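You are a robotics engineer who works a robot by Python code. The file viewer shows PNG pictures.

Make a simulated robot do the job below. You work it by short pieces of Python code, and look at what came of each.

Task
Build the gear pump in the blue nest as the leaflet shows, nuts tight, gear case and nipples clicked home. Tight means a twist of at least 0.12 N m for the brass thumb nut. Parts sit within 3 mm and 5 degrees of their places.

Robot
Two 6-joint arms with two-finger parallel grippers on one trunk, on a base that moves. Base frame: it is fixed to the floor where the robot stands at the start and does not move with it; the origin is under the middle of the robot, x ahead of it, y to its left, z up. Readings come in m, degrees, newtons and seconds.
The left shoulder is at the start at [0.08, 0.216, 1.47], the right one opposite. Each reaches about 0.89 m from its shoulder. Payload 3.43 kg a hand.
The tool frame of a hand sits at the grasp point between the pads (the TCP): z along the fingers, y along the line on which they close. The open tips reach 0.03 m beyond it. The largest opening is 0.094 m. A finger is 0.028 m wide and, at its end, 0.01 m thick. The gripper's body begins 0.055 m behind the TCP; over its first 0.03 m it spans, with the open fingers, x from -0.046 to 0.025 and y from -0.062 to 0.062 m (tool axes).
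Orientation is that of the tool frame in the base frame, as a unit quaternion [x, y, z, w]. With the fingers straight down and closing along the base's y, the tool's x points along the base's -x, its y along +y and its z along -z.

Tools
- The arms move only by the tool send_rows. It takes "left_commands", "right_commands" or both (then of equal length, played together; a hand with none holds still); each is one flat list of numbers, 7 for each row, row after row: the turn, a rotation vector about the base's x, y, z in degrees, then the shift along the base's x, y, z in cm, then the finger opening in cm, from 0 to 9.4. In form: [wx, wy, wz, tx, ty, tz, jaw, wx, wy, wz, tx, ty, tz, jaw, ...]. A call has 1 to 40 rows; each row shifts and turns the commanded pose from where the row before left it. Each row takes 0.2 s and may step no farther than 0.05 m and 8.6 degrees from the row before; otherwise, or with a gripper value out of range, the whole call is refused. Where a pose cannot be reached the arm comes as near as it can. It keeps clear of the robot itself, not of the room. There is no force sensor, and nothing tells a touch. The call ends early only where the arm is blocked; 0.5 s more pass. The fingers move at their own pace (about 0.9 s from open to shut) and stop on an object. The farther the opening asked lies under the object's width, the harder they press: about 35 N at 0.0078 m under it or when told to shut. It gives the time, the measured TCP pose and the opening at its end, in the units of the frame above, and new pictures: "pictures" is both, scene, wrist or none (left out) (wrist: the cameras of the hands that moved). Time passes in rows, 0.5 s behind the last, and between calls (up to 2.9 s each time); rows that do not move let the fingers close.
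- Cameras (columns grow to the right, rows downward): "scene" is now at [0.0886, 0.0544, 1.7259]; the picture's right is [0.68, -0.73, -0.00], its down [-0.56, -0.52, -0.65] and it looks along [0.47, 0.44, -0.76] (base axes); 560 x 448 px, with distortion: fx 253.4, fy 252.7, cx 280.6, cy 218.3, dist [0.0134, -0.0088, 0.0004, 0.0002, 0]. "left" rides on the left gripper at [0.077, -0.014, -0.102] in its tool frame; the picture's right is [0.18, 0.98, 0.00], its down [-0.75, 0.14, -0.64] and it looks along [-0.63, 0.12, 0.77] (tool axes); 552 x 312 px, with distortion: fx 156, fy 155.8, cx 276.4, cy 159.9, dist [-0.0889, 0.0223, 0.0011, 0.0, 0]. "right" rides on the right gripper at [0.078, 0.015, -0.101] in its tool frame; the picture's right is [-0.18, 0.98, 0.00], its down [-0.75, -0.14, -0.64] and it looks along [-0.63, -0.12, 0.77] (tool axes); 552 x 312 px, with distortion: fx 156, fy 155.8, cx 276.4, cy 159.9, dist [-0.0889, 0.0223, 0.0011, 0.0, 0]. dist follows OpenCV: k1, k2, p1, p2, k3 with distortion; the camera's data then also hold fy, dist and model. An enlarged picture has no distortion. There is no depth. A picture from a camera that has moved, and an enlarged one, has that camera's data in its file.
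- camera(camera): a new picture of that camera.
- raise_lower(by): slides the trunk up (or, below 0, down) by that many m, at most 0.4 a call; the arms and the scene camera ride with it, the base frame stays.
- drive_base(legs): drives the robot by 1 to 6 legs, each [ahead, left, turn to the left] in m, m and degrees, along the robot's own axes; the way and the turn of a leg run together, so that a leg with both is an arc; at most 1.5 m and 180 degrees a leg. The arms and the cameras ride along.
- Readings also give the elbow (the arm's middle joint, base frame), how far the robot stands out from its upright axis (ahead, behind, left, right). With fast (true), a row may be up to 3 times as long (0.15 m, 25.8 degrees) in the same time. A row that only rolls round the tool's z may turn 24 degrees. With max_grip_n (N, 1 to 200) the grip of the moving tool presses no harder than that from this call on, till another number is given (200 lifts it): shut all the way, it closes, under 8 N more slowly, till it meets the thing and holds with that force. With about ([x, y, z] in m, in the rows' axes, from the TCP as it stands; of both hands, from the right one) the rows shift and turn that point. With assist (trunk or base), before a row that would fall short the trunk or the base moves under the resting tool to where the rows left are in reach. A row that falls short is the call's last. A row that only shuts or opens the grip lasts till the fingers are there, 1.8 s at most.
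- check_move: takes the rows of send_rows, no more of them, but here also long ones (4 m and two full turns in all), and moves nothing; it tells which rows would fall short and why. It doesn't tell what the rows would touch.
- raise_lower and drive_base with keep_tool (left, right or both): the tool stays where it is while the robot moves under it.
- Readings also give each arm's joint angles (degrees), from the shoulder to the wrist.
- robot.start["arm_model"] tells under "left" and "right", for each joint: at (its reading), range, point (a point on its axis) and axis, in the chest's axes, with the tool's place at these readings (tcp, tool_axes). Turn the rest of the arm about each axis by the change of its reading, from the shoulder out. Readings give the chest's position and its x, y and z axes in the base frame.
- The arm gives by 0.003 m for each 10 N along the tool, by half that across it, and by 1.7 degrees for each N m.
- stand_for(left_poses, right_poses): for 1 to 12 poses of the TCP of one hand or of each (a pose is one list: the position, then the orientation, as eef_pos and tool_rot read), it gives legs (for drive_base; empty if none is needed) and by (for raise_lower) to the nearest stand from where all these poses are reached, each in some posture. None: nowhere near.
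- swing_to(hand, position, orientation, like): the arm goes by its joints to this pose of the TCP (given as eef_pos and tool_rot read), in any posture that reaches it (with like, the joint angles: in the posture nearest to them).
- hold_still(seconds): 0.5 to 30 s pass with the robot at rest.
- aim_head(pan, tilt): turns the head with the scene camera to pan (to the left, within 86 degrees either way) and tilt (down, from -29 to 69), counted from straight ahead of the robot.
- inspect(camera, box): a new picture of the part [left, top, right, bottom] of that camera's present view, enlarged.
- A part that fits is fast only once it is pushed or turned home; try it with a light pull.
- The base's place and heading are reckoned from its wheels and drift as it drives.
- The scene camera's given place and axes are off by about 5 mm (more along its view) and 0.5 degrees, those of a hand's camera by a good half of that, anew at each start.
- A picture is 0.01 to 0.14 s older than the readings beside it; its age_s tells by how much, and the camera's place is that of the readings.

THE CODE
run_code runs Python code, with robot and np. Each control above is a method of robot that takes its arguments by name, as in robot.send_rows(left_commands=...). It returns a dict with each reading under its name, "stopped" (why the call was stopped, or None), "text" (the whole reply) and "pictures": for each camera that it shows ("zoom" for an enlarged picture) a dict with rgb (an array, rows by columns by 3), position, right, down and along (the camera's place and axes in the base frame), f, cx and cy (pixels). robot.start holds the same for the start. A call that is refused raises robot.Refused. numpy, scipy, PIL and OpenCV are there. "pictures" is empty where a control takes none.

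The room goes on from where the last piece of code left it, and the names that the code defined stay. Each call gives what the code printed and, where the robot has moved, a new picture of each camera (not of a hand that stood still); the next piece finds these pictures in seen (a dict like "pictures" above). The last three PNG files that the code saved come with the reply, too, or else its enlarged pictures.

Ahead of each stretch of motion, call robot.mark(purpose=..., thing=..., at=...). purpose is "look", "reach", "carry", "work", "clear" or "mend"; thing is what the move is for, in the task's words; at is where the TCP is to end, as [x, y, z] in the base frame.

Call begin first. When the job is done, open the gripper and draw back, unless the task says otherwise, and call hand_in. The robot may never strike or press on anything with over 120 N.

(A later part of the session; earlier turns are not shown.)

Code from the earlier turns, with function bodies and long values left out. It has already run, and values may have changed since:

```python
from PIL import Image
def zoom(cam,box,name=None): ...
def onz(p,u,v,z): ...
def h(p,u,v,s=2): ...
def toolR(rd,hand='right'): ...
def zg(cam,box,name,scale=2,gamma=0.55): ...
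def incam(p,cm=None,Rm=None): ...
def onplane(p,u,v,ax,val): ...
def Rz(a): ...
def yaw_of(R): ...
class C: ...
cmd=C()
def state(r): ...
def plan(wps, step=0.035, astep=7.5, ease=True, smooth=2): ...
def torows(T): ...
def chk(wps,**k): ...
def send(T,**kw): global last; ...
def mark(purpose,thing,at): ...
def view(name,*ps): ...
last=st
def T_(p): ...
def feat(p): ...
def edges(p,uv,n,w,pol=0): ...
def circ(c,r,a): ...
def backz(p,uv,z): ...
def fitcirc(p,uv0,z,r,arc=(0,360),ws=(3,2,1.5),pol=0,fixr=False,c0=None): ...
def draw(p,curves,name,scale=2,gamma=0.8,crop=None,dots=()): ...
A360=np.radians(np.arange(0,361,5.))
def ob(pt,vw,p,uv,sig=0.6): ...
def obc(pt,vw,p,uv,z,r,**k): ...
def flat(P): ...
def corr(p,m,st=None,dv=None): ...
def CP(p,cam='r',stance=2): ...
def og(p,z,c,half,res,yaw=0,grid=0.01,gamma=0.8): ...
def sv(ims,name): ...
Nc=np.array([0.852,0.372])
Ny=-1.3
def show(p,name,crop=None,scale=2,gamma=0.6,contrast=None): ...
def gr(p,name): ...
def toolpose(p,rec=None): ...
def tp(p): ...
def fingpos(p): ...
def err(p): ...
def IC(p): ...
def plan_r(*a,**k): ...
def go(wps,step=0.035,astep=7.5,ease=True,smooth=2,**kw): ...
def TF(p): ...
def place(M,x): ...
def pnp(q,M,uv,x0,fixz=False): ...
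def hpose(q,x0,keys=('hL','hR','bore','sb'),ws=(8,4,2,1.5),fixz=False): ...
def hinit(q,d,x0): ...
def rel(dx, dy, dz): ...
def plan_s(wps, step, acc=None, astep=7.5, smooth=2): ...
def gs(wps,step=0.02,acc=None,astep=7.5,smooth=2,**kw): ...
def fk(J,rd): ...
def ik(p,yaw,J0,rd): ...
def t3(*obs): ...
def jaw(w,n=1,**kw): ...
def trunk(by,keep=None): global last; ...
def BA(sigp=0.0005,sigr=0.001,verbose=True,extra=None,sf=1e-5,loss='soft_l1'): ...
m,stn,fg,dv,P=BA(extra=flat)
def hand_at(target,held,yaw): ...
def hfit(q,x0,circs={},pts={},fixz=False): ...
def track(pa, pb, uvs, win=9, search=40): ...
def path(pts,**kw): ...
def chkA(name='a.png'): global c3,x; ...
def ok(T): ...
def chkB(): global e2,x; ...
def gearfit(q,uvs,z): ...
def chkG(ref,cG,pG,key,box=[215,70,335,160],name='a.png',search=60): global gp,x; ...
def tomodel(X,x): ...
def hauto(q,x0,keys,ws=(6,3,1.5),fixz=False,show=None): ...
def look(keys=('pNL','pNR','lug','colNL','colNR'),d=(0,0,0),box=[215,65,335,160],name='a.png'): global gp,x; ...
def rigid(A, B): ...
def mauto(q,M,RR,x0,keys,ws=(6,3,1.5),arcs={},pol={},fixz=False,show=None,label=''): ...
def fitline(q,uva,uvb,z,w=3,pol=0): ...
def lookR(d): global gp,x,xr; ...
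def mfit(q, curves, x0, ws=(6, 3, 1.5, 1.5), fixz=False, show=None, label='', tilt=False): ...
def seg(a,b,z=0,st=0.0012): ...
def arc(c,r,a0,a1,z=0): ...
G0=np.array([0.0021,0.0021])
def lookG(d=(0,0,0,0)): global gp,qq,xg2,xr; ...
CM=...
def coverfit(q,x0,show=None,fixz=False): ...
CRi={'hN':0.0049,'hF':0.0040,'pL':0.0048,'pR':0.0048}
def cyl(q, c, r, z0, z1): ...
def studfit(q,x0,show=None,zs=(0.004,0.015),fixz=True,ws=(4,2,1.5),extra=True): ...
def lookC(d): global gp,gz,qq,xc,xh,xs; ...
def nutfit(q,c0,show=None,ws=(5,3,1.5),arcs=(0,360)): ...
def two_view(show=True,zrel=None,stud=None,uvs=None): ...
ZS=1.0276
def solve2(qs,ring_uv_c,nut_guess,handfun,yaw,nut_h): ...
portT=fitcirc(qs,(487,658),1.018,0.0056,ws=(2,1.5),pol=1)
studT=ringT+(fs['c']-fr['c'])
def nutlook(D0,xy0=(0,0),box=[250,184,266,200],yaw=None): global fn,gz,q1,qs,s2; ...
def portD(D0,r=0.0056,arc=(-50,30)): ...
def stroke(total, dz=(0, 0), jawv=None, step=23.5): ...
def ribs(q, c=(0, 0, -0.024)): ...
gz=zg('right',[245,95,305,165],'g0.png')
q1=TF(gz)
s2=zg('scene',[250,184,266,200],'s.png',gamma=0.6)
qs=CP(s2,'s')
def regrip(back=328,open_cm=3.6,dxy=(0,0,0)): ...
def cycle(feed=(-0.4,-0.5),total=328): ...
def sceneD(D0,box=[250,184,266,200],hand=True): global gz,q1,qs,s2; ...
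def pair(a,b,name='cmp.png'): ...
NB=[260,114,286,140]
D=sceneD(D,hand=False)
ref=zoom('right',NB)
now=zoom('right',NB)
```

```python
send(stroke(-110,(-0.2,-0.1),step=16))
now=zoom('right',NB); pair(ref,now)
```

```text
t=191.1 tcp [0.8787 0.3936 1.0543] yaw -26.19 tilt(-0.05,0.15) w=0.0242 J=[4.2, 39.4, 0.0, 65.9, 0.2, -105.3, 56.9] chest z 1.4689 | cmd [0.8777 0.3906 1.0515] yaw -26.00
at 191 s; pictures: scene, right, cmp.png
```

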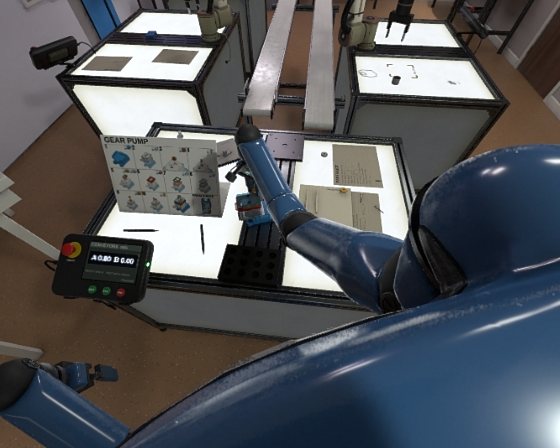

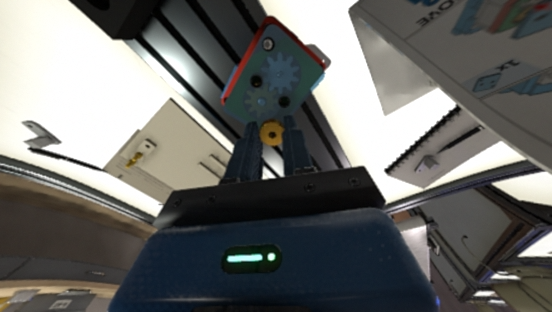

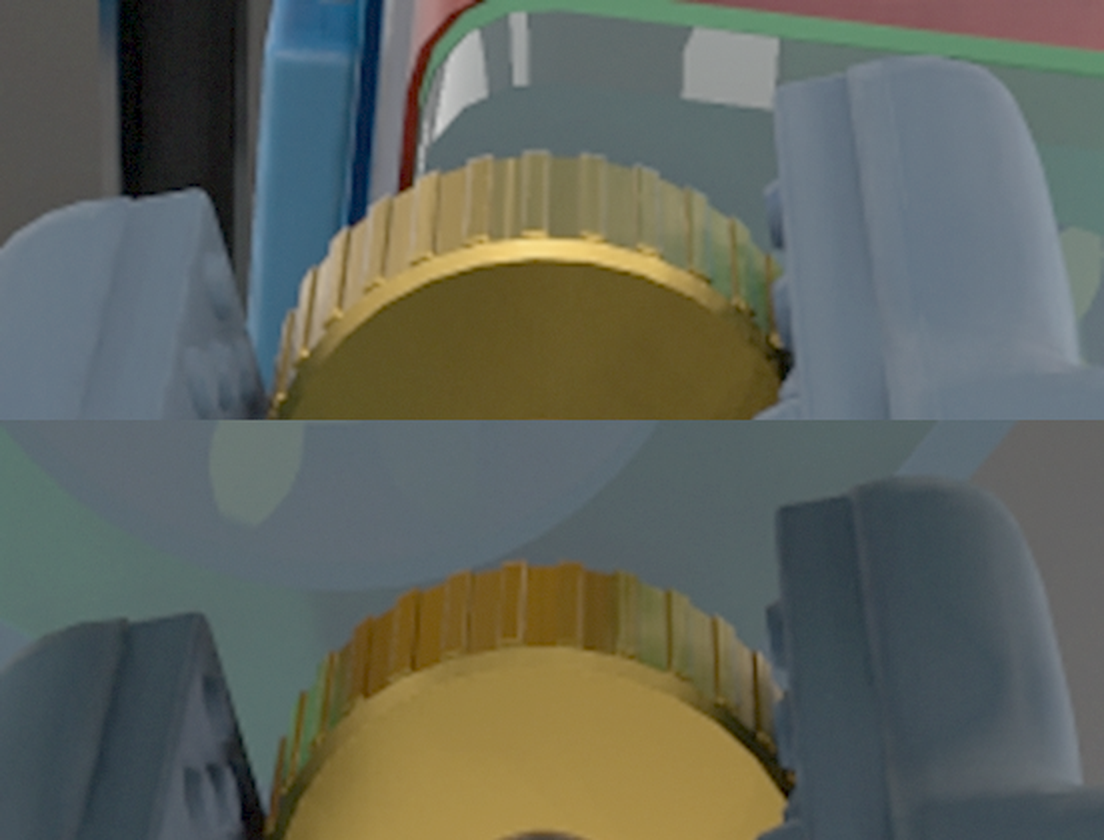

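```python
s2=zg('scene',[228,182,282,230],'s.png',gamma=0.6); qs=CP(s2,'s')
gp=zg('right',[205,5,345,150],'g0.png'); qq=TF(gp); print(tp(gp))
print(last['text'][:900])
```

```text
tool(cam) [0.8776 0.3923 1.0539] yaw -26.10 tilt (-0.11,0.05)
time_s: 191.1
left_eef_pos: [-0.0561, 0.7584, 0.9987]
left_tool_rot: [-0.498, 0.867, 0.001, 0.0]
left_gripper_width: 0.0939
left_joint angles: [28.9, -8.0, 0.0, 123.0, 0.0, -114.9, -28.8]
left_elbow: [-0.064, 0.4531, 1.1033]
right_eef_pos: [0.6338, 0.7248, 1.0543]
right_tool_rot: [0.013, 1.0, 0.001, -0.001]
right_gripper_width: 0.0242
right_joint angles: [4.2, 39.4, 0.0, 65.9, 0.2, -105.3, 56.9]
right_elbow: [0.4555, 0.4621, 1.2085]
right joints allow a turn about the tool's z of: [110.0, -230.0]
trunk travel left (down, up): [-0.802, 0.038]
robot x, y, heading: [0.082, 0.2926, 59.9]
stands out: [0.707, 0.405, 0.417, 0.356]
chest position: [0.0835, 0.2918, 1.4689]
chest axes: [[0.5051, 0.863, -0.0001], [-0.863, 0.5051, 0.0001], [0.0001, 0.0, 1.0]]
head pan, tilt: [-30.0, 55.1]
at 191 s; pictures: s.png, g0.png
```

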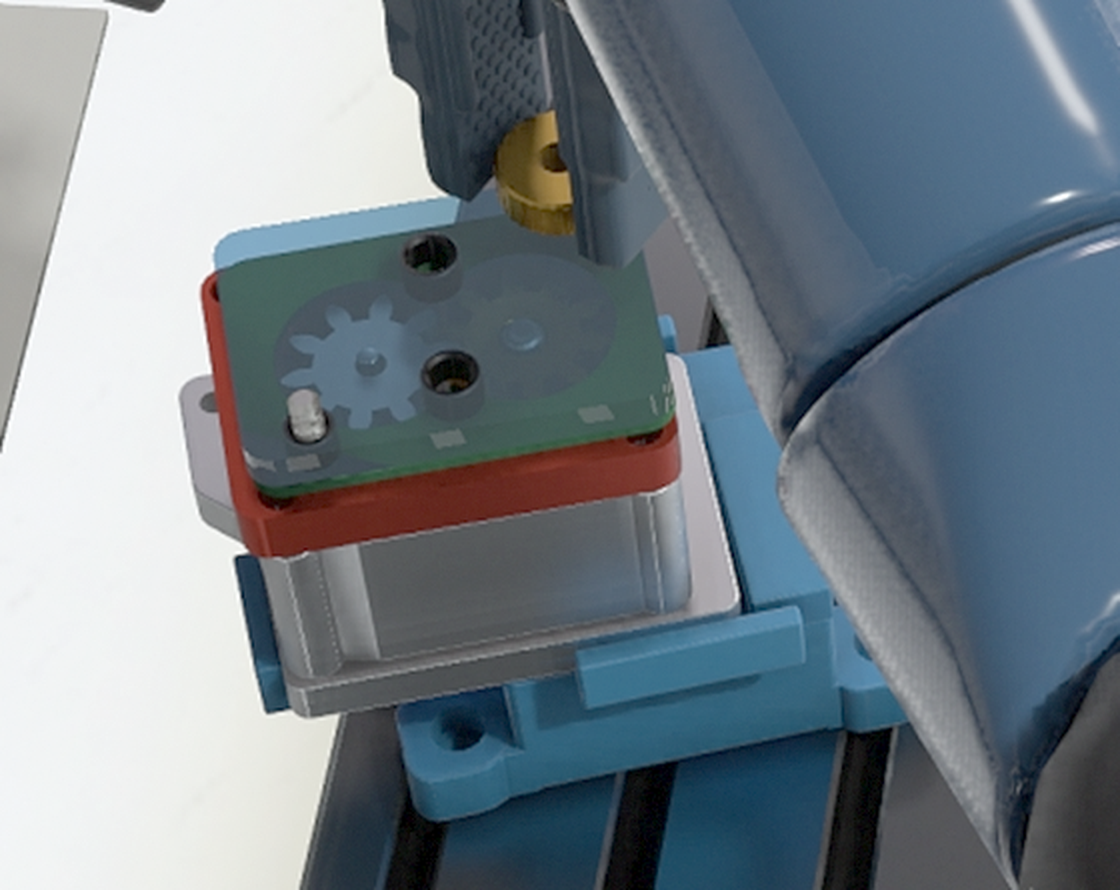

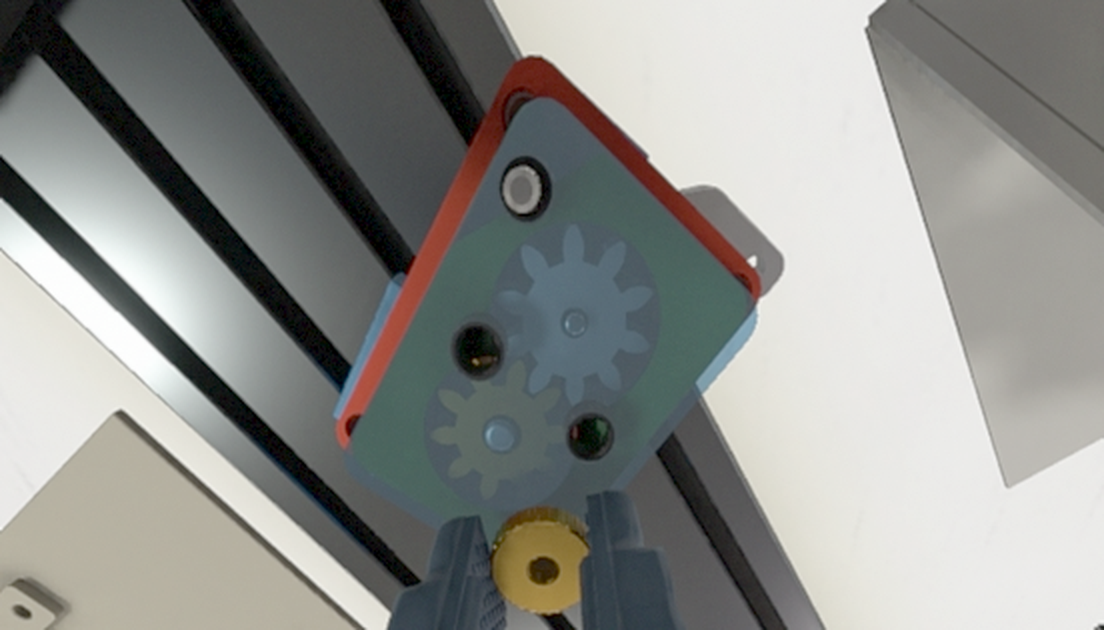

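```python
print({k:np.round(v,4).tolist() for k,v in P.items()})
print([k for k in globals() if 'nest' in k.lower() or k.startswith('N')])
# present pose of the cover from the hand camera
zc=1.018-1.0539
pts={}
for k,uv,r in(('pR',(478,351),0.0056),('pL',(591,437),0.0056),('hN',(525,188),0.0048)):
    f=fitcirc(qq,uv,zc,r,ws=(3,2,1.5),pol=1); pts[k]=f['uv']; print(k,f['c']*1000,f['r']*1000,f['res'])
xcv,e=pnp(qq,np.array([CM[k] for k in pts]),np.array(list(pts.values())),np.r_[-0.035,0.003,zc,-40],False); print(xcv,e,place(CM['hF'],xcv)*1000)
hp=np.array([0.8781,0.3928,1.0540]); cen=hp+Rz(-26.12)@xcv[:3]; print('cover centre',cen,'yaw',xcv[3]-26.12)
sw=zg('scene',[215,175,305,250],'s2.png',gamma=0.55); qw=CP(sw,'s')
```

```text
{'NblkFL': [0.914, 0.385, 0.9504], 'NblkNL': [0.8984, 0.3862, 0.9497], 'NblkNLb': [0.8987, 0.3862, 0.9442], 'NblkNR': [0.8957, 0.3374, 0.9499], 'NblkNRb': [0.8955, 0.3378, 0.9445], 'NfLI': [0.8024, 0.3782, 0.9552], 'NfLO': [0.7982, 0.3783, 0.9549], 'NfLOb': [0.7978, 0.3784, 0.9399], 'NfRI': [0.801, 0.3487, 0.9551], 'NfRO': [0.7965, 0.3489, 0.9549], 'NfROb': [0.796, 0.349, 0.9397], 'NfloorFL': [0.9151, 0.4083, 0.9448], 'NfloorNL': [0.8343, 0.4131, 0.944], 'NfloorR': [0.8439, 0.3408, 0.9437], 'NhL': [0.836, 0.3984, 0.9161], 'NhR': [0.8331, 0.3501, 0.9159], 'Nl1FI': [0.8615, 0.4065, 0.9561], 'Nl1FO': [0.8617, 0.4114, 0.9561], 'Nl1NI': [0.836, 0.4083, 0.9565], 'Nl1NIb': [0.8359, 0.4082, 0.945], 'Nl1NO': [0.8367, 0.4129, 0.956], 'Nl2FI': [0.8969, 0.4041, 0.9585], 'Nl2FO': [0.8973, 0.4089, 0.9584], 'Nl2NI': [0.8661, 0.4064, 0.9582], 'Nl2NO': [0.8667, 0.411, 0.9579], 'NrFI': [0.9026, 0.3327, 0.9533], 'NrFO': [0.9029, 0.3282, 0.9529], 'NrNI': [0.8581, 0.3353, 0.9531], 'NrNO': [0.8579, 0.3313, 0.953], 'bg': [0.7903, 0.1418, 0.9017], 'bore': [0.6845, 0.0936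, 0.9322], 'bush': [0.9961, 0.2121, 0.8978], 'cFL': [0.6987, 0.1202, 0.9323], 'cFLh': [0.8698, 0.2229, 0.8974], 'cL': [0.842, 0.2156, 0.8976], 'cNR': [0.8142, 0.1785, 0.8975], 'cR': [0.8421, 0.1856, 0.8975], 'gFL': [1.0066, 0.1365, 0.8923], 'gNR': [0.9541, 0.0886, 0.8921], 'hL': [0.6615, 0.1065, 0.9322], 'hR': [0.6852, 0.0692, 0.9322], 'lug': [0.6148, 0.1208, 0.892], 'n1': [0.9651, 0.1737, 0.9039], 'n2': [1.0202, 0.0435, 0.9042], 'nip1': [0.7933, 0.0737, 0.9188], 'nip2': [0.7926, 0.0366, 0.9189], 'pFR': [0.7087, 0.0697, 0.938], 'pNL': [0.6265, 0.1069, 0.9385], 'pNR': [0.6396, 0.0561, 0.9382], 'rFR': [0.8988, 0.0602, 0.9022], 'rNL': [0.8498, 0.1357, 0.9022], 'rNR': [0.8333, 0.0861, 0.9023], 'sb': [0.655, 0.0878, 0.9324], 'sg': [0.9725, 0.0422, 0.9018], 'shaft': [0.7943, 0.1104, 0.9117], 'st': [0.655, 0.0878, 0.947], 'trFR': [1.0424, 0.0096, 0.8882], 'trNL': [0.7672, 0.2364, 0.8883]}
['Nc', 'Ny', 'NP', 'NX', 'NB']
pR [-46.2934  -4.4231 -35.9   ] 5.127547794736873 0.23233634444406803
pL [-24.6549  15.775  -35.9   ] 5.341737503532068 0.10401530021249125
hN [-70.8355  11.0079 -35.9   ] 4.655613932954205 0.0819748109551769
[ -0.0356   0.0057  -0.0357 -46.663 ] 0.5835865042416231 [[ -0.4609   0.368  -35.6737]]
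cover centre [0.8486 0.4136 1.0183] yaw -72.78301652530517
at 191 s; pictures: s2.png
```

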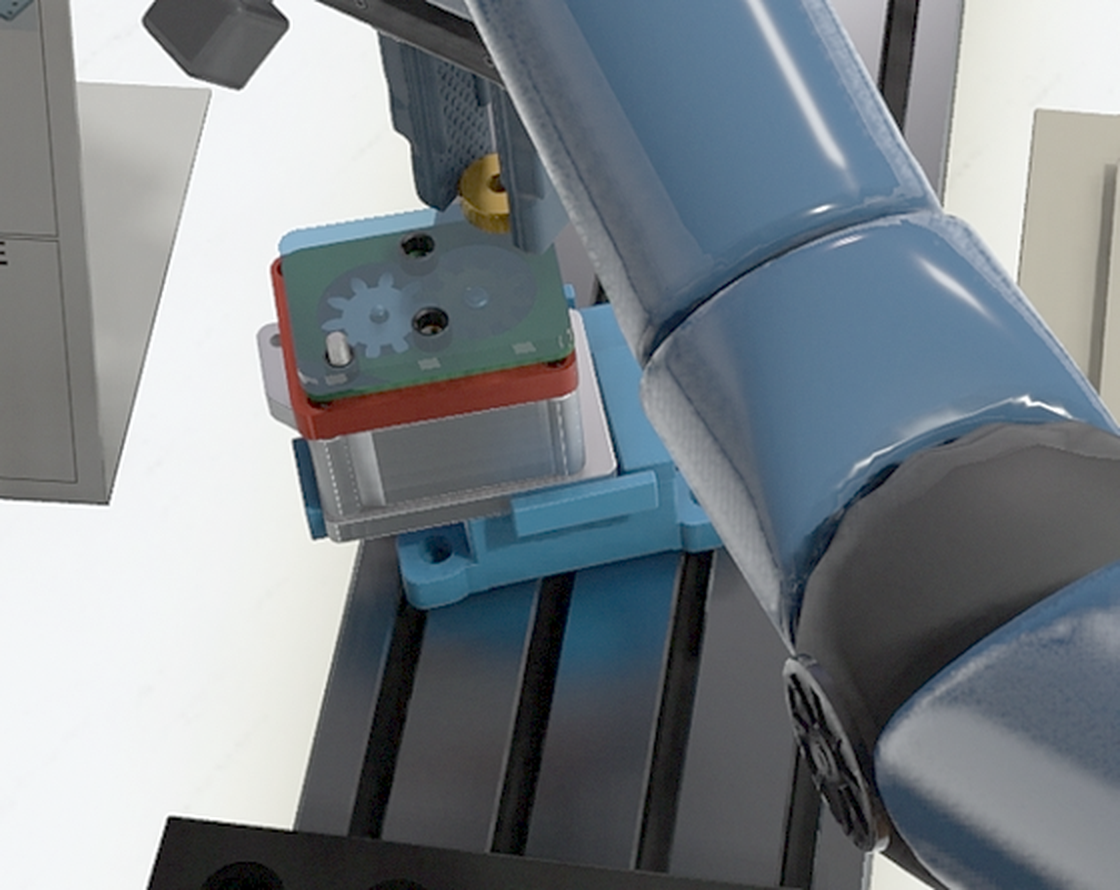

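```python
print(Nc,Ny)
ear=fitcirc(qw,(437,549),0.916,0.005,ws=(3,2,1.5),pol=1); print('near right ear hole',ear['c'],ear['r'])
# its former place, turned about the stud
ax=np.array([0.8781,0.3928]); R2=Rz(-68.8)[:2,:2]
for k in('NhL','NhR','NfLO','NfRO','NblkFL'): print(k,ax+R2@(np.array(P[k][:2])-ax))
for z in(0.900,0.905,0.91):
    X,ang,res=fitline(qw,(360,550),(300,815),z); print(z,np.round(X,4).tolist(),ang,res, 'ear foot',onz(*h(qw,424,609),z))
rr=onz(*h(qw,424,609),0.905)
X,ang,res=fitline(qw,(962,20),(945,190),0.905); print('right edge',np.round(X,4).tolist(),ang)
# rail's left edge seen by the hand camera
qh=CP(gp,'r')
for z in(0.900,0.905,0.91):
    X,ang,res=fitline(qh,(705,410),(815,618),z); print('hand',z,np.round(X,4).tolist(),ang,res)
```

```text
[0.852 0.372] -1.3
near right ear hole [0.8216 0.4173 0.916 ] 0.005486556357948785
NhL [0.8681 0.4341]
NhR [0.822  0.4193]
NfLO [0.8357 0.462 ]
NfRO [0.8077 0.453 ]
NblkFL [0.8838 0.3566]
0.9 [[0.8301, 0.4461, 0.9], [0.7301, 0.4487, 0.9]] 178.50460083354312 0.06603334247044447 ear foot [0.8086 0.4206 0.9   ]
0.905 [[0.8268, 0.4449, 0.905], [0.7274, 0.4475, 0.905]] 178.50460083354315 0.06603334247044447 ear foot [0.8054 0.4195 0.905 ]
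0.91 [[0.8235, 0.4437, 0.91], [0.7247, 0.4463, 0.91]] 178.50460083354315 0.06603334247044447 ear foot [0.8022 0.4185 0.91  ]
right edge [[1.0806, 0.2591, 0.905], [0.9968, 0.2613, 0.905]] 178.5254115535475
hand 0.9 [[0.919, 0.4425, 0.9], [1.0453, 0.4391, 0.9]] -1.5859407211528544 0.03437078858584379
hand 0.905 [[0.917, 0.4425, 0.905], [1.0409, 0.4391, 0.905]] -1.5859407211528664 0.03437078858584379
hand 0.91 [[0.9151, 0.4425, 0.91], [1.0365, 0.4391, 0.91]] -1.5859407211528544 0.03437078858584379
at 191 s; pictures: none, as the robot has not moved
```

```python
sn=zg('scene',[234,200,276,230],'s2.png',gamma=0.55); qn=CP(sn,'s')
NM={k:np.r_[Rz(1.3)[:2,:2]@(np.array(P[k][:2])-Nc),P[k][2]] for k in P if k.startswith('N')}
print({k:np.round(v*1000,1).tolist() for k,v in NM.items()})
xn0=np.r_[ax+Rz(-67)[:2,:2]@(Nc-ax),0,-68.3]; print(xn0)
def nestcurves(x):
    L=lambda a,b:place(np.linspace(NM[a],NM[b],12),x)
    return [L('NrNO','NrFO'),L('NrNI','NrFI'),L('NrNO','NrNI'),L('NrFO','NrFI'),L('NfLO','NfRO'),L('NfRO','NfROb'),L('NfRO','NfRI'),L('NblkNL','NblkNR'),circ(place(NM['NhR'],x)[0],0.0055,A360)]
draw(qn,nestcurves(xn0),'a.png',gamma=.55)
```

```text
{'NblkFL': [61.7, 14.4, 950.4], 'NblkNL': [46.1, 15.2, 949.7], 'NblkNLb': [46.4, 15.3, 944.2], 'NblkNR': [44.4, -33.6, 949.9], 'NblkNRb': [44.3, -33.2, 944.5], 'NfLI': [-49.7, 5.1, 955.2], 'NfLO': [-53.9, 5.1, 954.9], 'NfLOb': [-54.3, 5.1, 939.9], 'NfRI': [-50.5, -24.4, 955.1], 'NfRO': [-55.0, -24.3, 954.9], 'NfROb': [-55.5, -24.2, 939.7], 'NfloorFL': [62.3, 37.7, 944.8], 'NfloorNL': [-18.6, 40.7, 944.0], 'NfloorR': [-7.4, -31.4, 943.7], 'NhL': [-16.6, 26.1, 916.1], 'NhR': [-18.4, -22.4, 915.9], 'Nl1FI': [8.7, 34.8, 956.1], 'Nl1FO': [8.8, 39.6, 956.1], 'Nl1NI': [-16.9, 35.9, 956.5], 'Nl1NIb': [-17.0, 35.9, 945.0], 'Nl1NO':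 [-16.2, 40.6, 956.0], 'Nl2FI': [44.2, 33.1, 958.5], 'Nl2FO': [44.4, 37.9, 958.4], 'Nl2NI': [13.3, 34.8, 958.2], 'Nl2NO': [13.8, 39.3, 957.9], 'NrFI': [51.5, -38.2, 953.3], 'NrFO': [51.9, -42.6, 952.9], 'NrNI': [7.0, -36.6, 953.1], 'NrNO': [6.8, -40.6, 953.0]}
[  0.8488   0.4087   0.     -68.3   ]
at 191 s; pictures: s2.png, a.png
```

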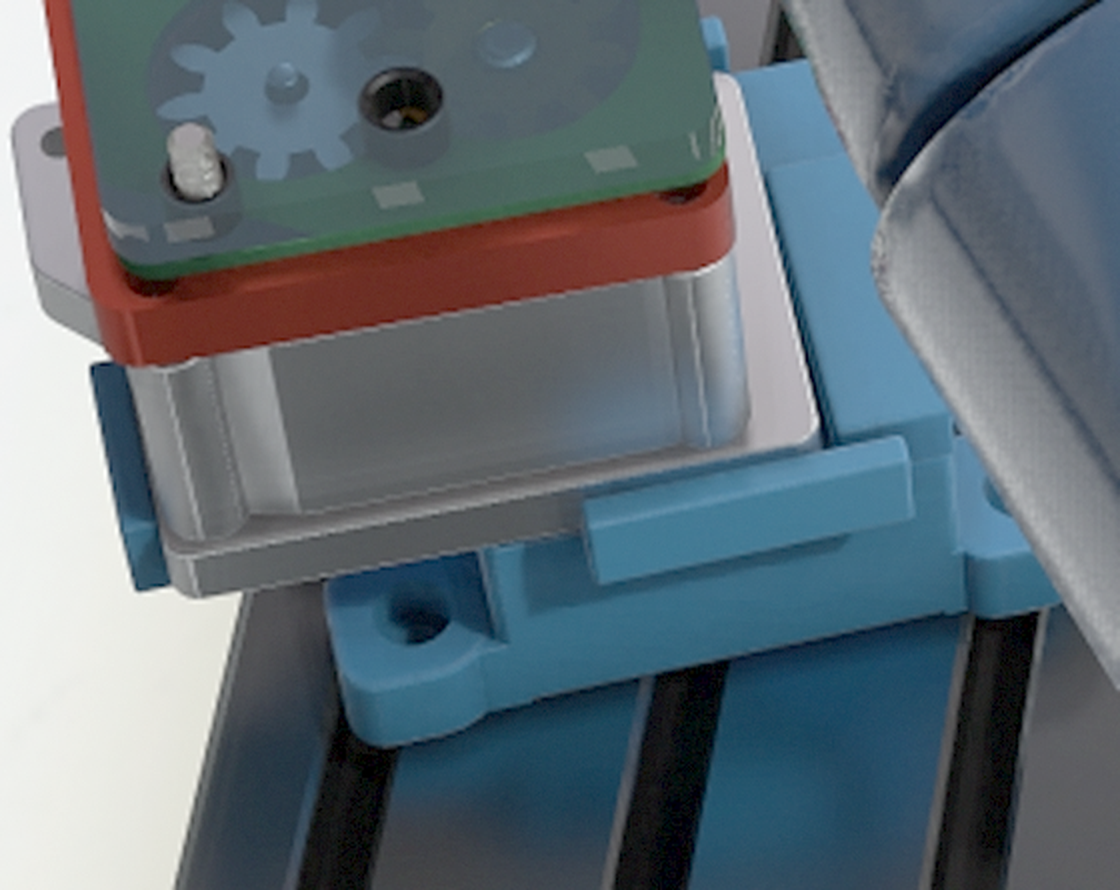

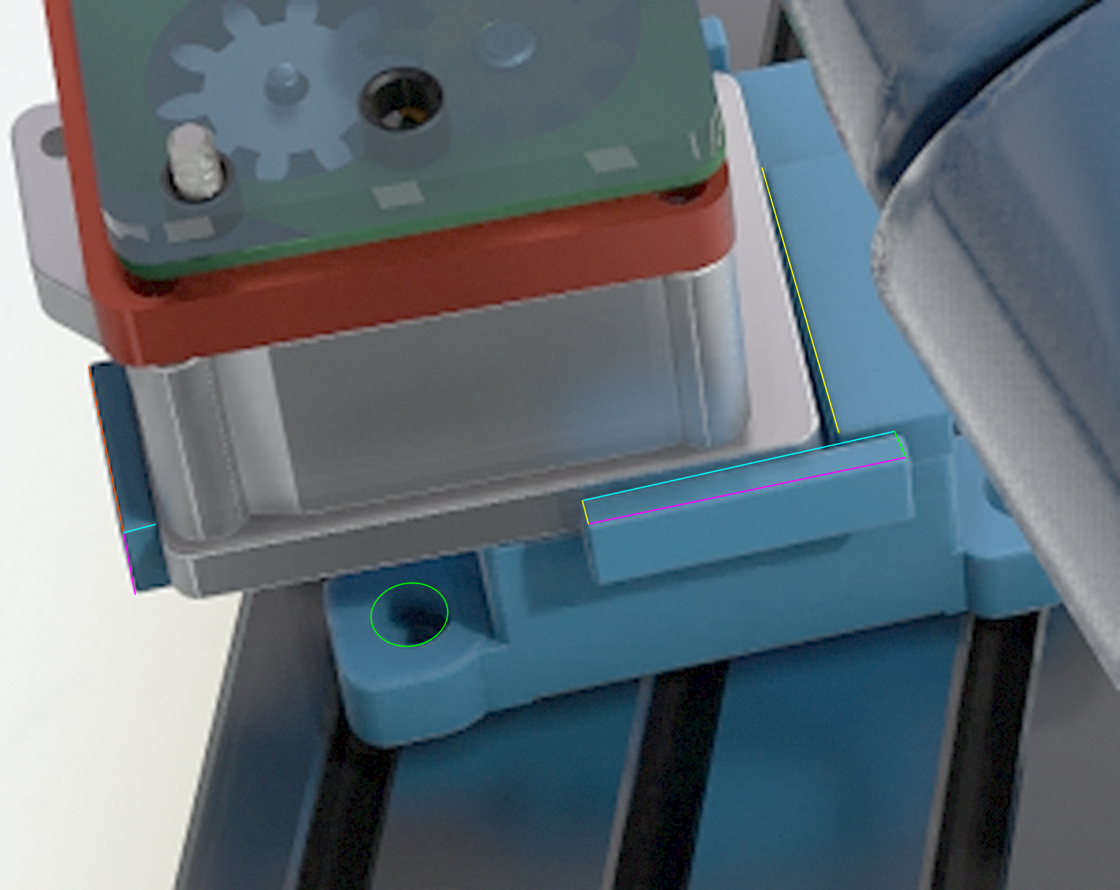

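```python
for a,b,z,nm in(((600,580),(910,517),0.9400,'nest wall lower'),((595,524),(900,461),0.953,'nest wall top'),((215,592),(560,533),0.944,'housing foot lower'),((215,556),(570,490),0.951,'housing foot upper'),((230,347),(700,268),0.9945,'case lower')):
    X,ang,res=fitline(qn,a,b,z,w=4); print(nm,round(ang,2),round(res,2))
sl=zg('scene',[190,130,290,235],'s2.png',gamma=0.7); ql=CP(sl,'s')
hl=zg('right',[330,0,552,220],'g2.png',gamma=0.6)
print(onz(*h(qw,107,503),0.888))
```

```text
nest wall lower -70.99 0.14
nest wall top -70.54 0.06
housing foot lower -72.82 0.33
housing foot upper -72.53 0.2
case lower -72.97 0.25
[0.8502 0.5368 0.888 ]
at 191 s; pictures: s2.png, g2.png
```

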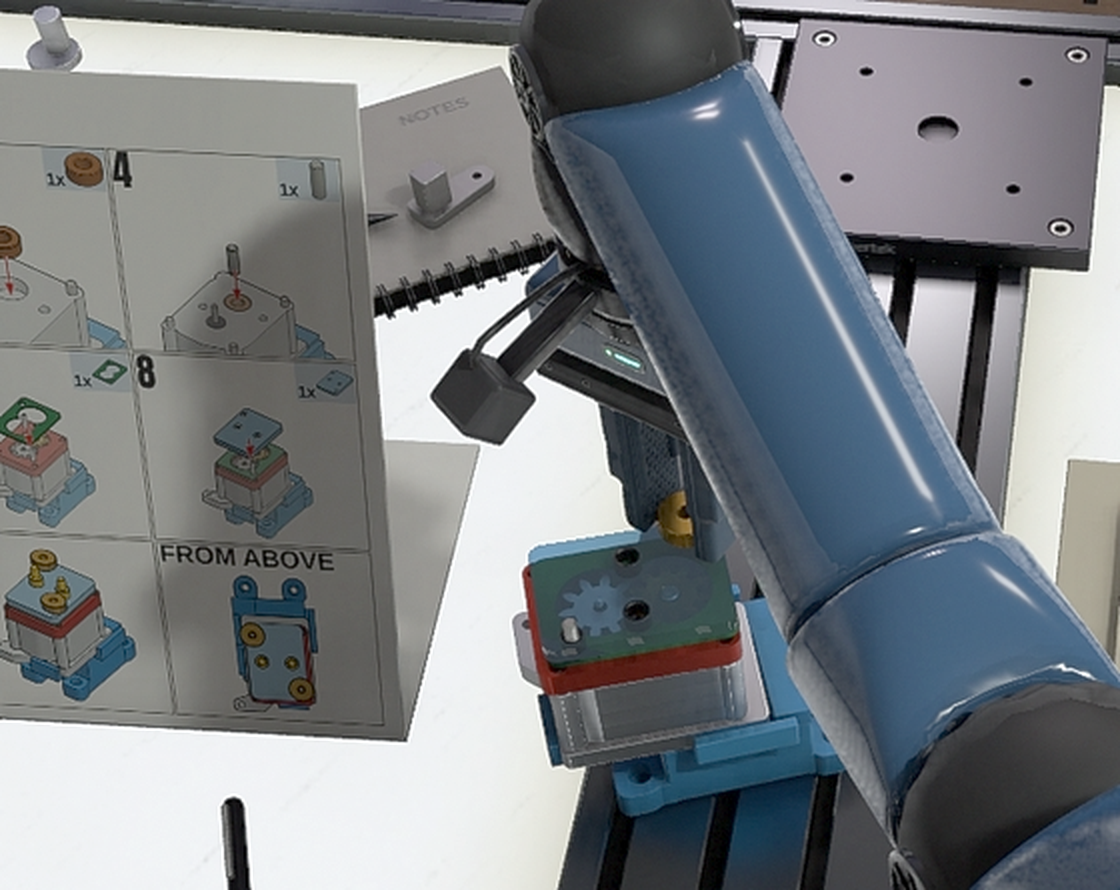

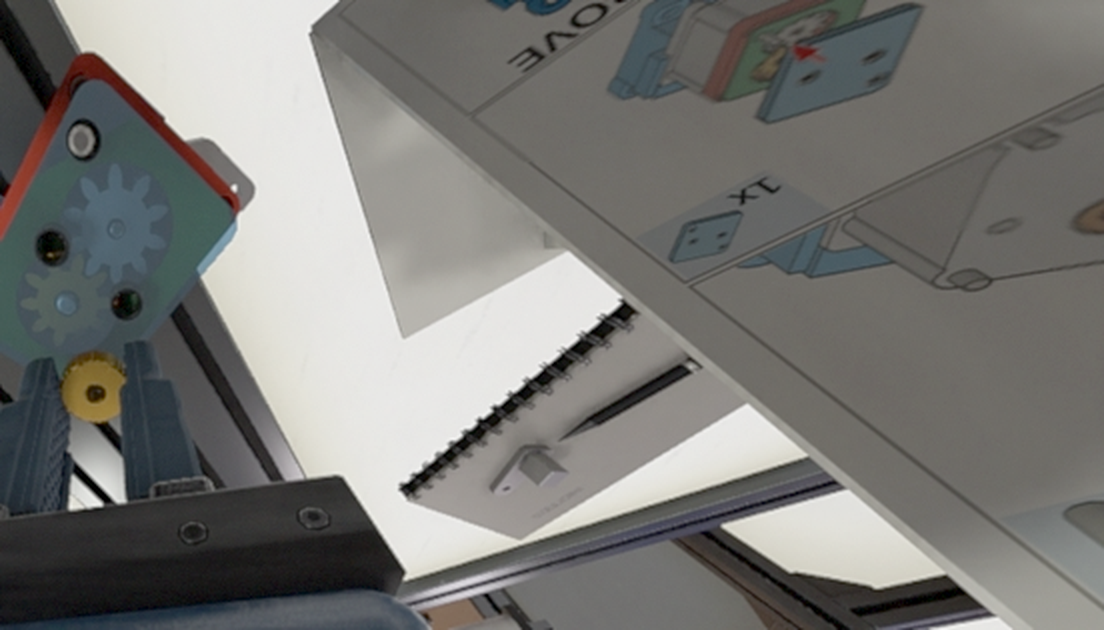

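```python
yawA=-72.8
cenA=np.array([0.8777,0.3906])+(Rz(-26.0)@xcv[:3])[:2]     # cover centre in commanded coordinates
gA=cenA+(Rz(yawA)@np.array([-0.007,-0.0021,0]))[:2]; print(cenA,gA)
mark('mend','blue nest with the pump',[gA[0],gA[1],1.029])
jaw(4.0,max_grip_n=200)
T=plan_s([(cmd.p[0],cmd.p[1],1.069,None,5.5),(gA[0],gA[1],1.069,yawA,8.6),(gA[0],gA[1],1.045,yawA,8.6)],0.015,0.35)
print(len(T),ok(T)); print(np.round(T,4))
send(T)
gp=zg('right',[215,55,335,170],'g0.png'); qq=TF(gp); print(tp(gp))
```

```text
[0.8482 0.4113] [0.8441 0.4174]
t=191.9 tcp [0.8791 0.3942 1.0537] yaw -26.07 tilt(-0.16,0.20) w=0.0397 J=[4.2, 39.4, 0.0, 65.8, 0.2, -105.2, 56.9] chest z 1.4689 | cmd [0.8777 0.3906 1.0515] yaw -26.00
12 True
[[  0.8777   0.3906   1.0515 -26.       4.    ]
 [  0.8777   0.3906   1.0562 -26.       4.4   ]
 [  0.877    0.3912   1.0655 -26.9957   5.27  ]
 [  0.8722   0.395    1.0689 -33.7039   6.01  ]
 [  0.8674   0.3989   1.069  -40.4351   6.46  ]
 [  0.8625   0.4027   1.069  -47.1663   6.9   ]
 [  0.8577   0.4066   1.069  -53.8976   7.35  ]
 [  0.8529   0.4104   1.069  -60.6288   7.79  ]
 [  0.848    0.4143   1.0678 -67.36     8.24  ]
 [  0.8442   0.4174   1.0591 -72.7322   8.6   ]
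 [  0.8441   0.4174   1.0497 -72.8      8.6   ]
 [  0.8441   0.4174   1.045  -72.8      8.6   ]]
t=194.5 tcp [0.8441 0.4204 1.0489] yaw -73.11 tilt(0.08,-0.09) w=0.0858 J=[0.0, 36.4, 0.0, 70.2, -0.1, -106.6, 108.1] chest z 1.4689 | cmd [0.8441 0.4174 1.045 ] yaw -72.80
tool(cam) [0.8427 0.4199 1.0483] yaw -73.00 tilt (-0.03,-0.03)
at 195 s; pictures: scene, right, g0.png
```

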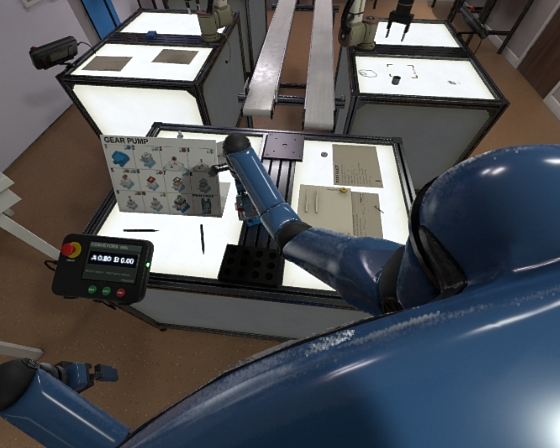

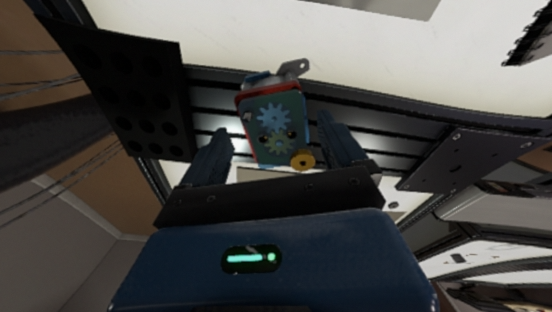

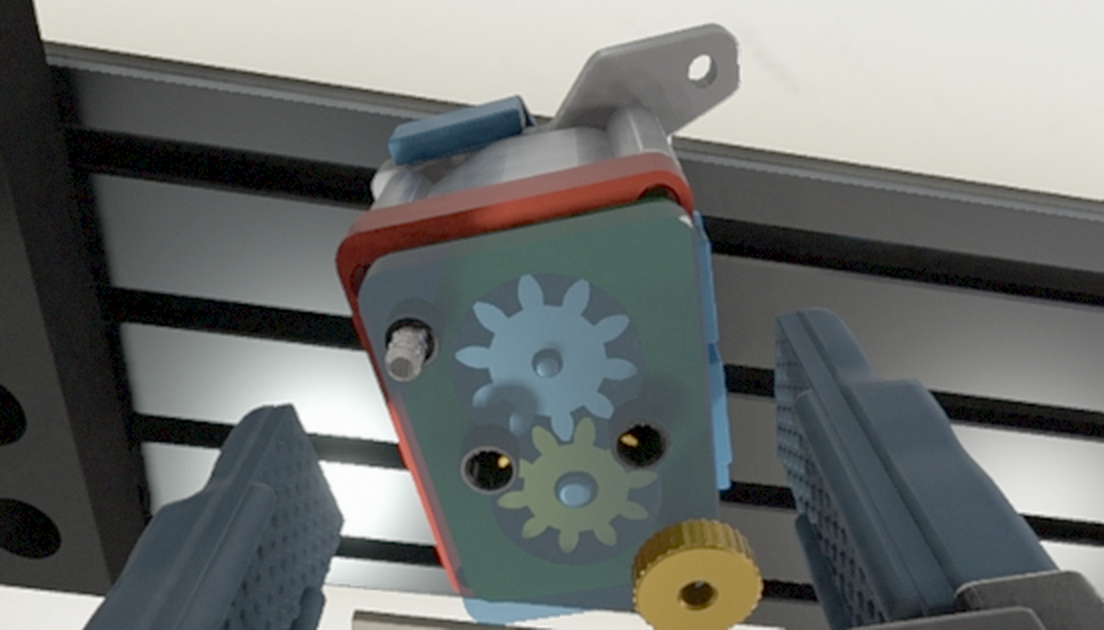

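```python
xh=hauto(qq,np.r_[0.005,0.0,0.9945-1.0485,0.2],('lug','st','shaft'),ws=(6,3,1.5),show='b.png')
ce=place(np.r_[G0,0.013],xh)[0]; print('centre',ce*1000)
xcv=mauto(qq,CM,CRi,np.r_[ce[:2],ce[2]+0.0105,xh[3]],('pL','pR'),ws=(3,2,1.5),pol={k:1 for k in CM},label='cover',fixz=True)
# case edges: its width and middle
for a,b in(((350,300),(445,560)),):
    X,ang,res=fitline(qq,a,b,xh[2]+0.013); print('case right edge',np.round(X*1000,1).tolist(),ang)
```

```text
housing [ 0.0048  0.0007 -0.0531  0.7102] res 0.83
centre [  6.8536   2.8012 -40.1196]
cover [ 0.007   0.0031 -0.0296 -0.7106] res 0.11
case right edge [[-26.6, -30.5, -40.1], [35.5, -30.5, -40.1]] 0.0033123488545776228
at 195 s; pictures: b.png
```

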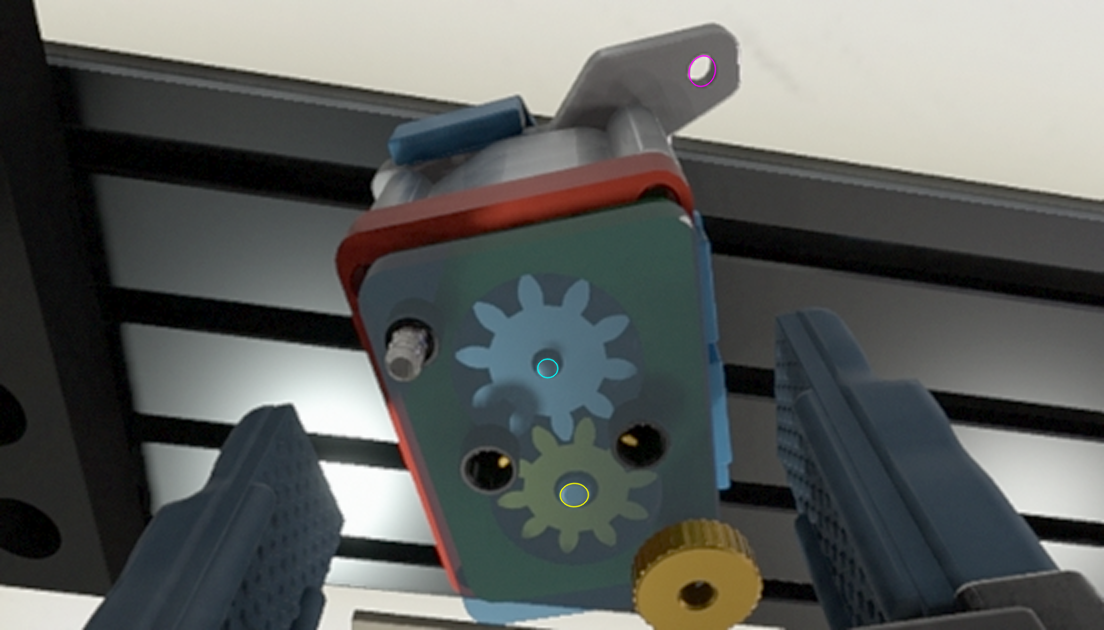

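```python
p=[rel(0,0.0004,-0.007),rel(0,0.0006,-0.016),rel(0,0.0006,-0.0205)]
T=np.array([np.r_[cmd.p,cmd.yaw,cmd.jaw]]+[np.r_[a,cmd.yaw,cmd.jaw] for a in p]+[np.r_[p[-1],cmd.yaw,0]])
send(T)
gp=zg('right',[215,55,335,170],'g0.png'); qq=TF(gp); print(tp(gp))
xh=hauto(qq,xh+np.r_[0,-0.0007,0.0205,0],('lug','st','shaft'),ws=(6,3,1.5),show='b.png')
```

```text
t=197.0 tcp [0.8463 0.4203 1.0268] yaw -73.11 tilt(0.00,0.00) w=0.0632 J=[0.1, 36.0, 0.0, 67.1, 0.0, -103.1, 107.9] chest z 1.4689 | cmd [0.8447 0.4176 1.0245] yaw -72.80
tool(cam) [0.8447 0.4188 1.0276] yaw -72.95 tilt (-0.10,-0.21)
housing [ 0.0039 -0.0003 -0.0321  0.6491] res 0.80
at 197 s; pictures: scene, right, g0.png, b.png
```

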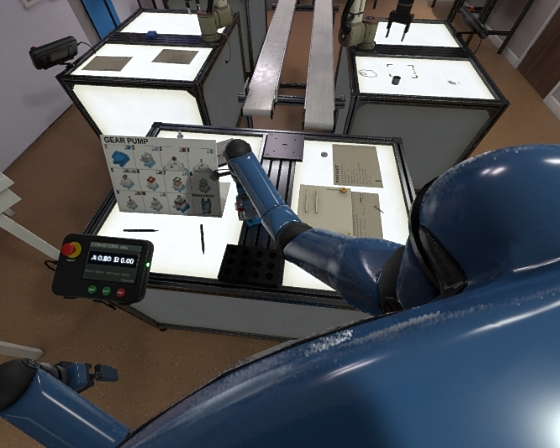

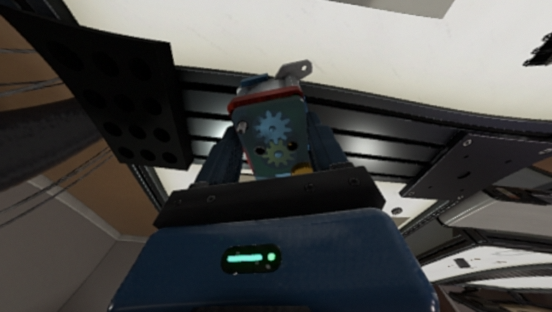

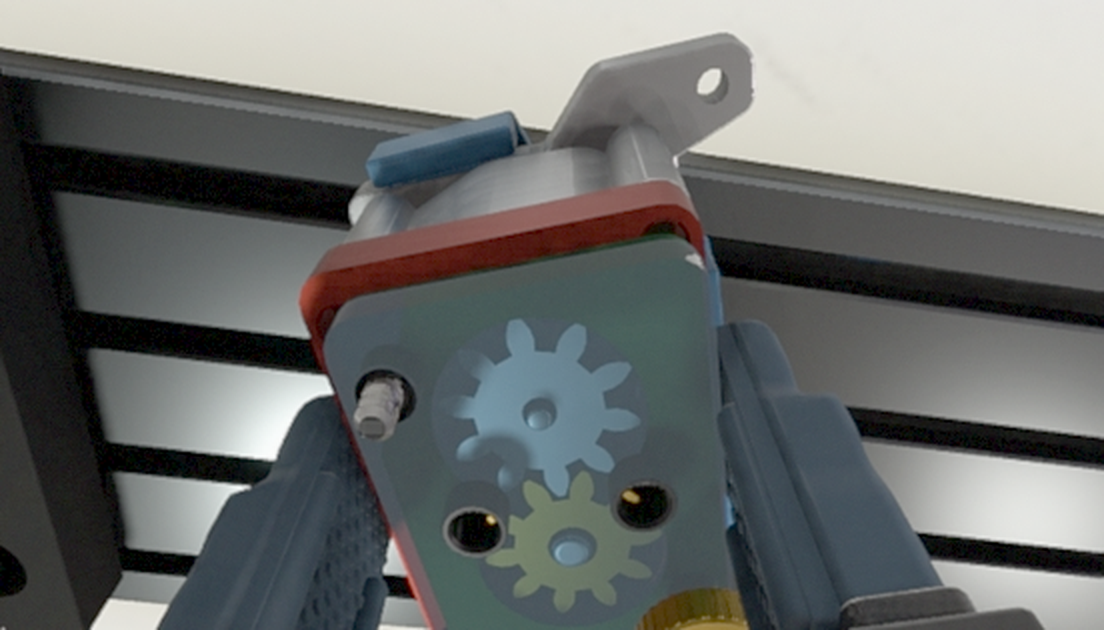

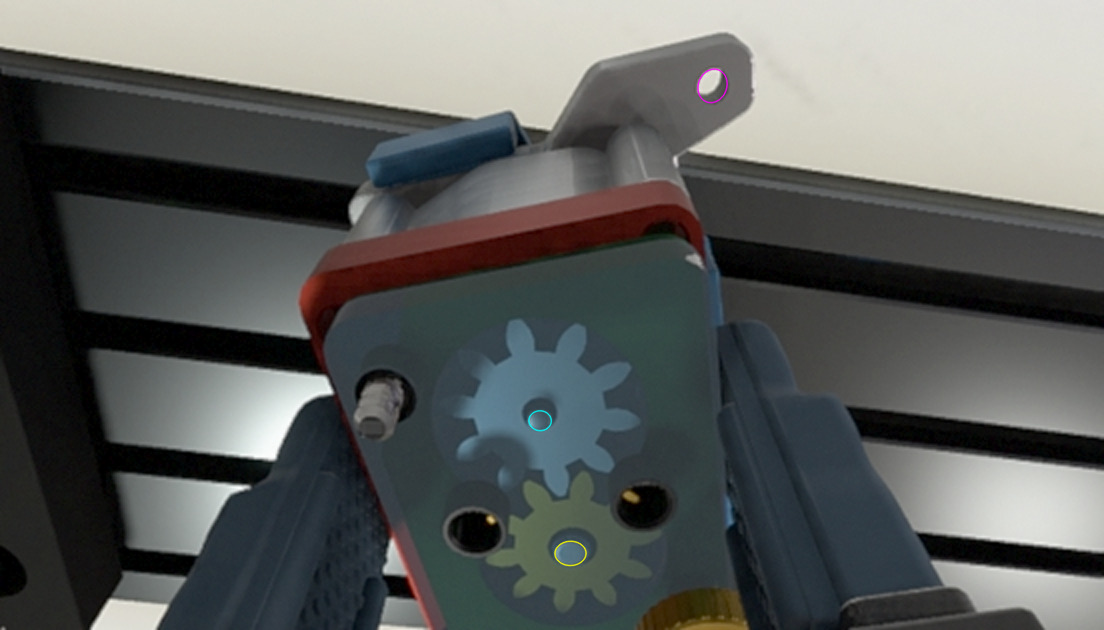

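```python
AX=np.array([0.8777,0.3906])
def swing(steps):
    T=[np.r_[cmd.p,cmd.yaw,cmd.jaw]]
    for a in np.cumsum(steps):
        T.append(np.r_[AX+Rz(a)[:2,:2]@(cmd.p[:2]-AX),cmd.p[2],cmd.yaw+a,cmd.jaw])
    return np.array(T)
Tall=swing([71]); print(Tall[-1])
mark('mend','blue nest with the pump',Tall[-1,:3])
send(swing([1.5,3,4,4,4,3,1.5]))
gp=zg('right',[215,55,335,170],'g0.png'); qq=TF(gp); print(tp(gp))
xh=hauto(qq,xh,('lug','st','shaft'),ws=(4,3,1.5))
s2=zg('scene',[228,186,282,230],'s.png',gamma=0.6)
```

```text
[ 0.8414  0.3682  1.0245 -1.8     0.    ]
t=199.0 tcp [0.837  0.4067 1.0273] yaw -52.24 tilt(-0.09,0.07) w=0.0633 J=[0.8, 33.4, 0.0, 71.7, 0.2, -105.1, 86.3] chest z 1.4673 | cmd [0.8372 0.404  1.0245] yaw -51.80
tool(cam) [0.8367 0.4054 1.0274] yaw -52.03 tilt (-0.03,0.06)
housing [ 0.0039 -0.0005 -0.0323  0.4105] res 0.50
at 199 s; pictures: scene, right, g0.png, s.png
```

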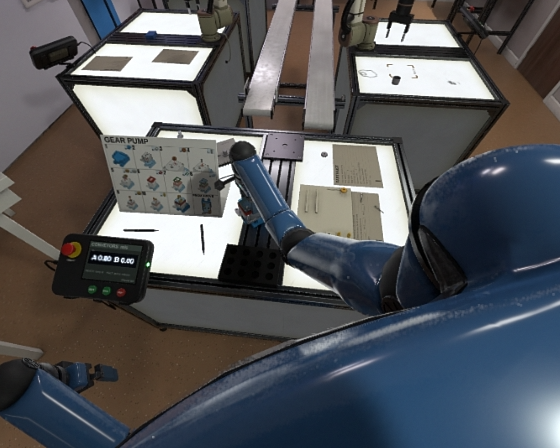

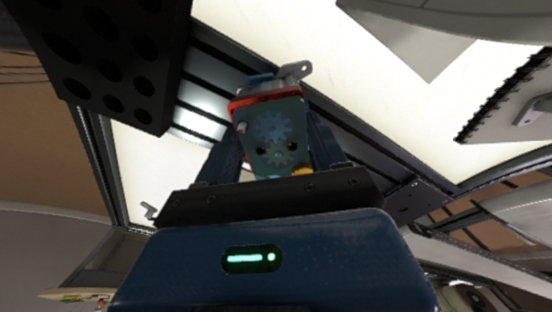

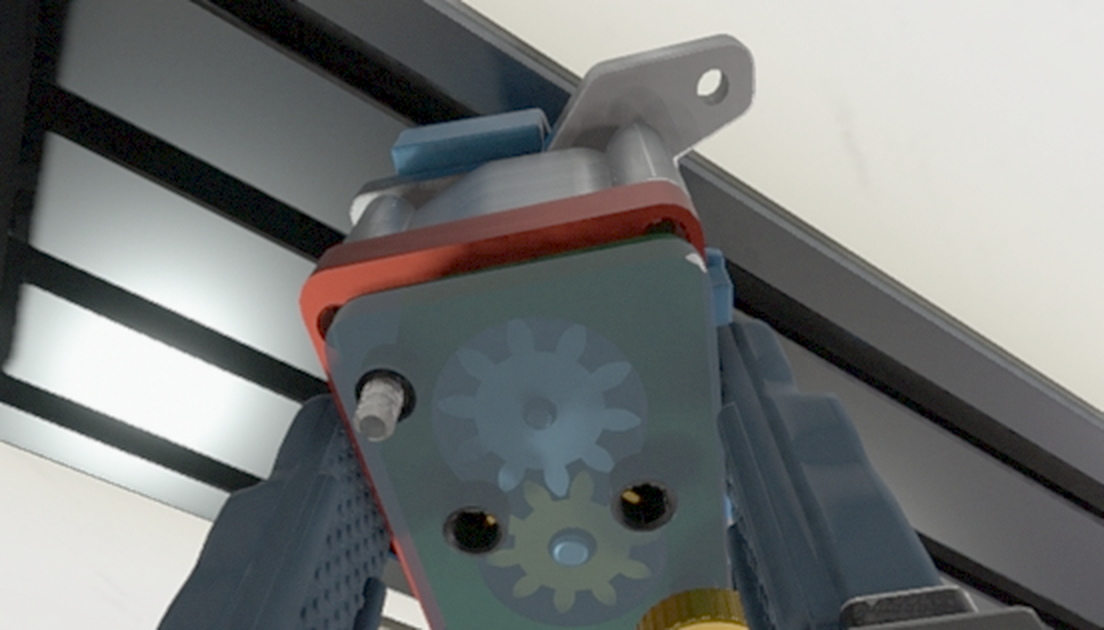

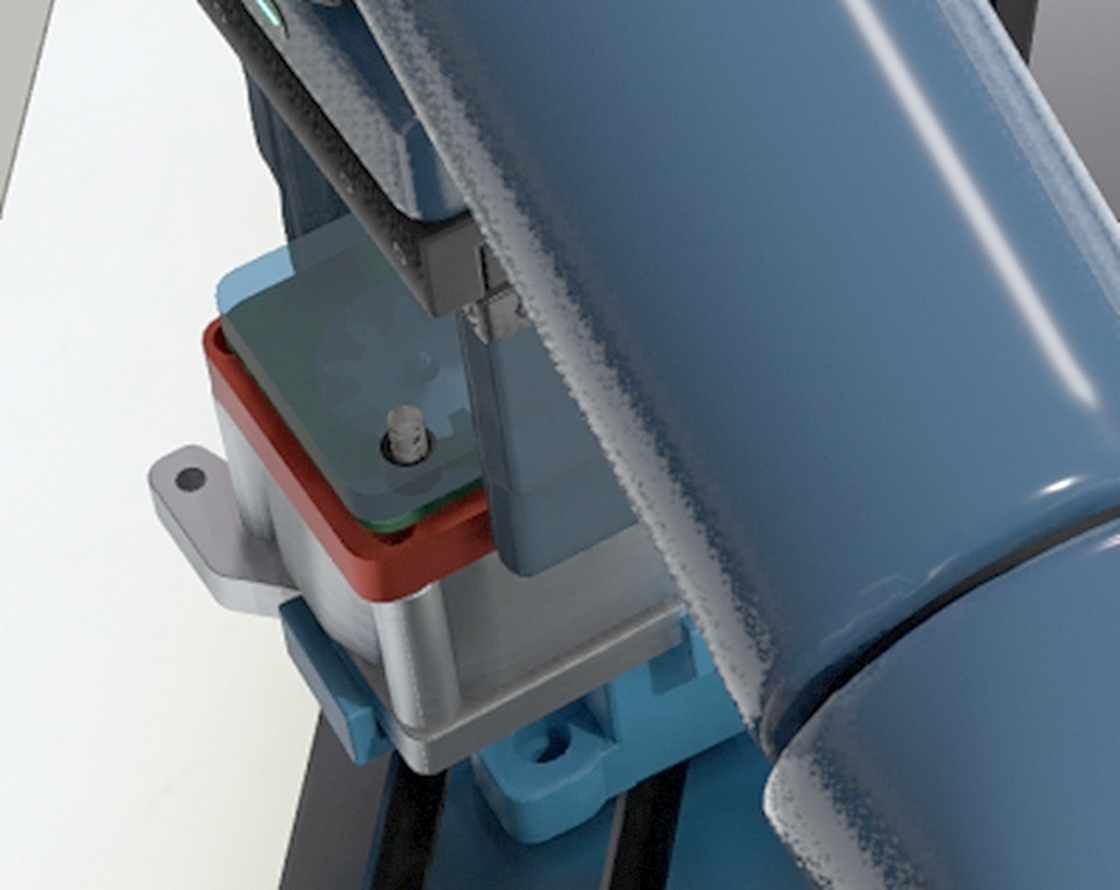

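```python
send(swing([2,4,5,5,5,5,5,5,5,4.5,3,2]))
gp=zg('right',[215,45,335,170],'g0.png'); qq=TF(gp); print(tp(gp))
xh=hauto(qq,xh,('lug','st','shaft'),ws=(4,3,1.5))
s2=zg('scene',[238,192,286,232],'s.png',gamma=0.6); qs=CP(s2,'s')
def nestcurves(x):
    L=lambda a,b:place(np.linspace(NM[a],NM[b],12),x)
    return [L('NfLO','NfRO'),L('NfRO','NfROb'),L('NfLO','NfLOb'),L('NfRO','NfRI'),L('Nl1NO','Nl1FO'),L('Nl1NO','Nl1NI'),circ(place(NM['NhR'],x)[0],0.0055,A360),circ(place(NM['NhL'],x)[0],0.0055,A360)]
draw(qs,nestcurves(np.r_[Nc,0,-1.3]),'a.png',gamma=.55)
```

```text
t=201.6 tcp [0.8427 0.3705 1.0276] yaw -1.74 tilt(-0.47,-0.01) w=0.0633 J=[4.4, 30.9, 0.0, 76.0, 0.2, -107.0, 32.5] chest z 1.4672 | cmd [0.8416 0.3679 1.0245] yaw -1.30
tool(cam) [0.8425 0.371  1.0278] yaw -1.69 tilt (-0.18,-0.04)
housing [ 0.004  -0.0004 -0.0327  0.1376] res 0.78
at 202 s; pictures: scene, right, g0.png, s.png, a.png
```

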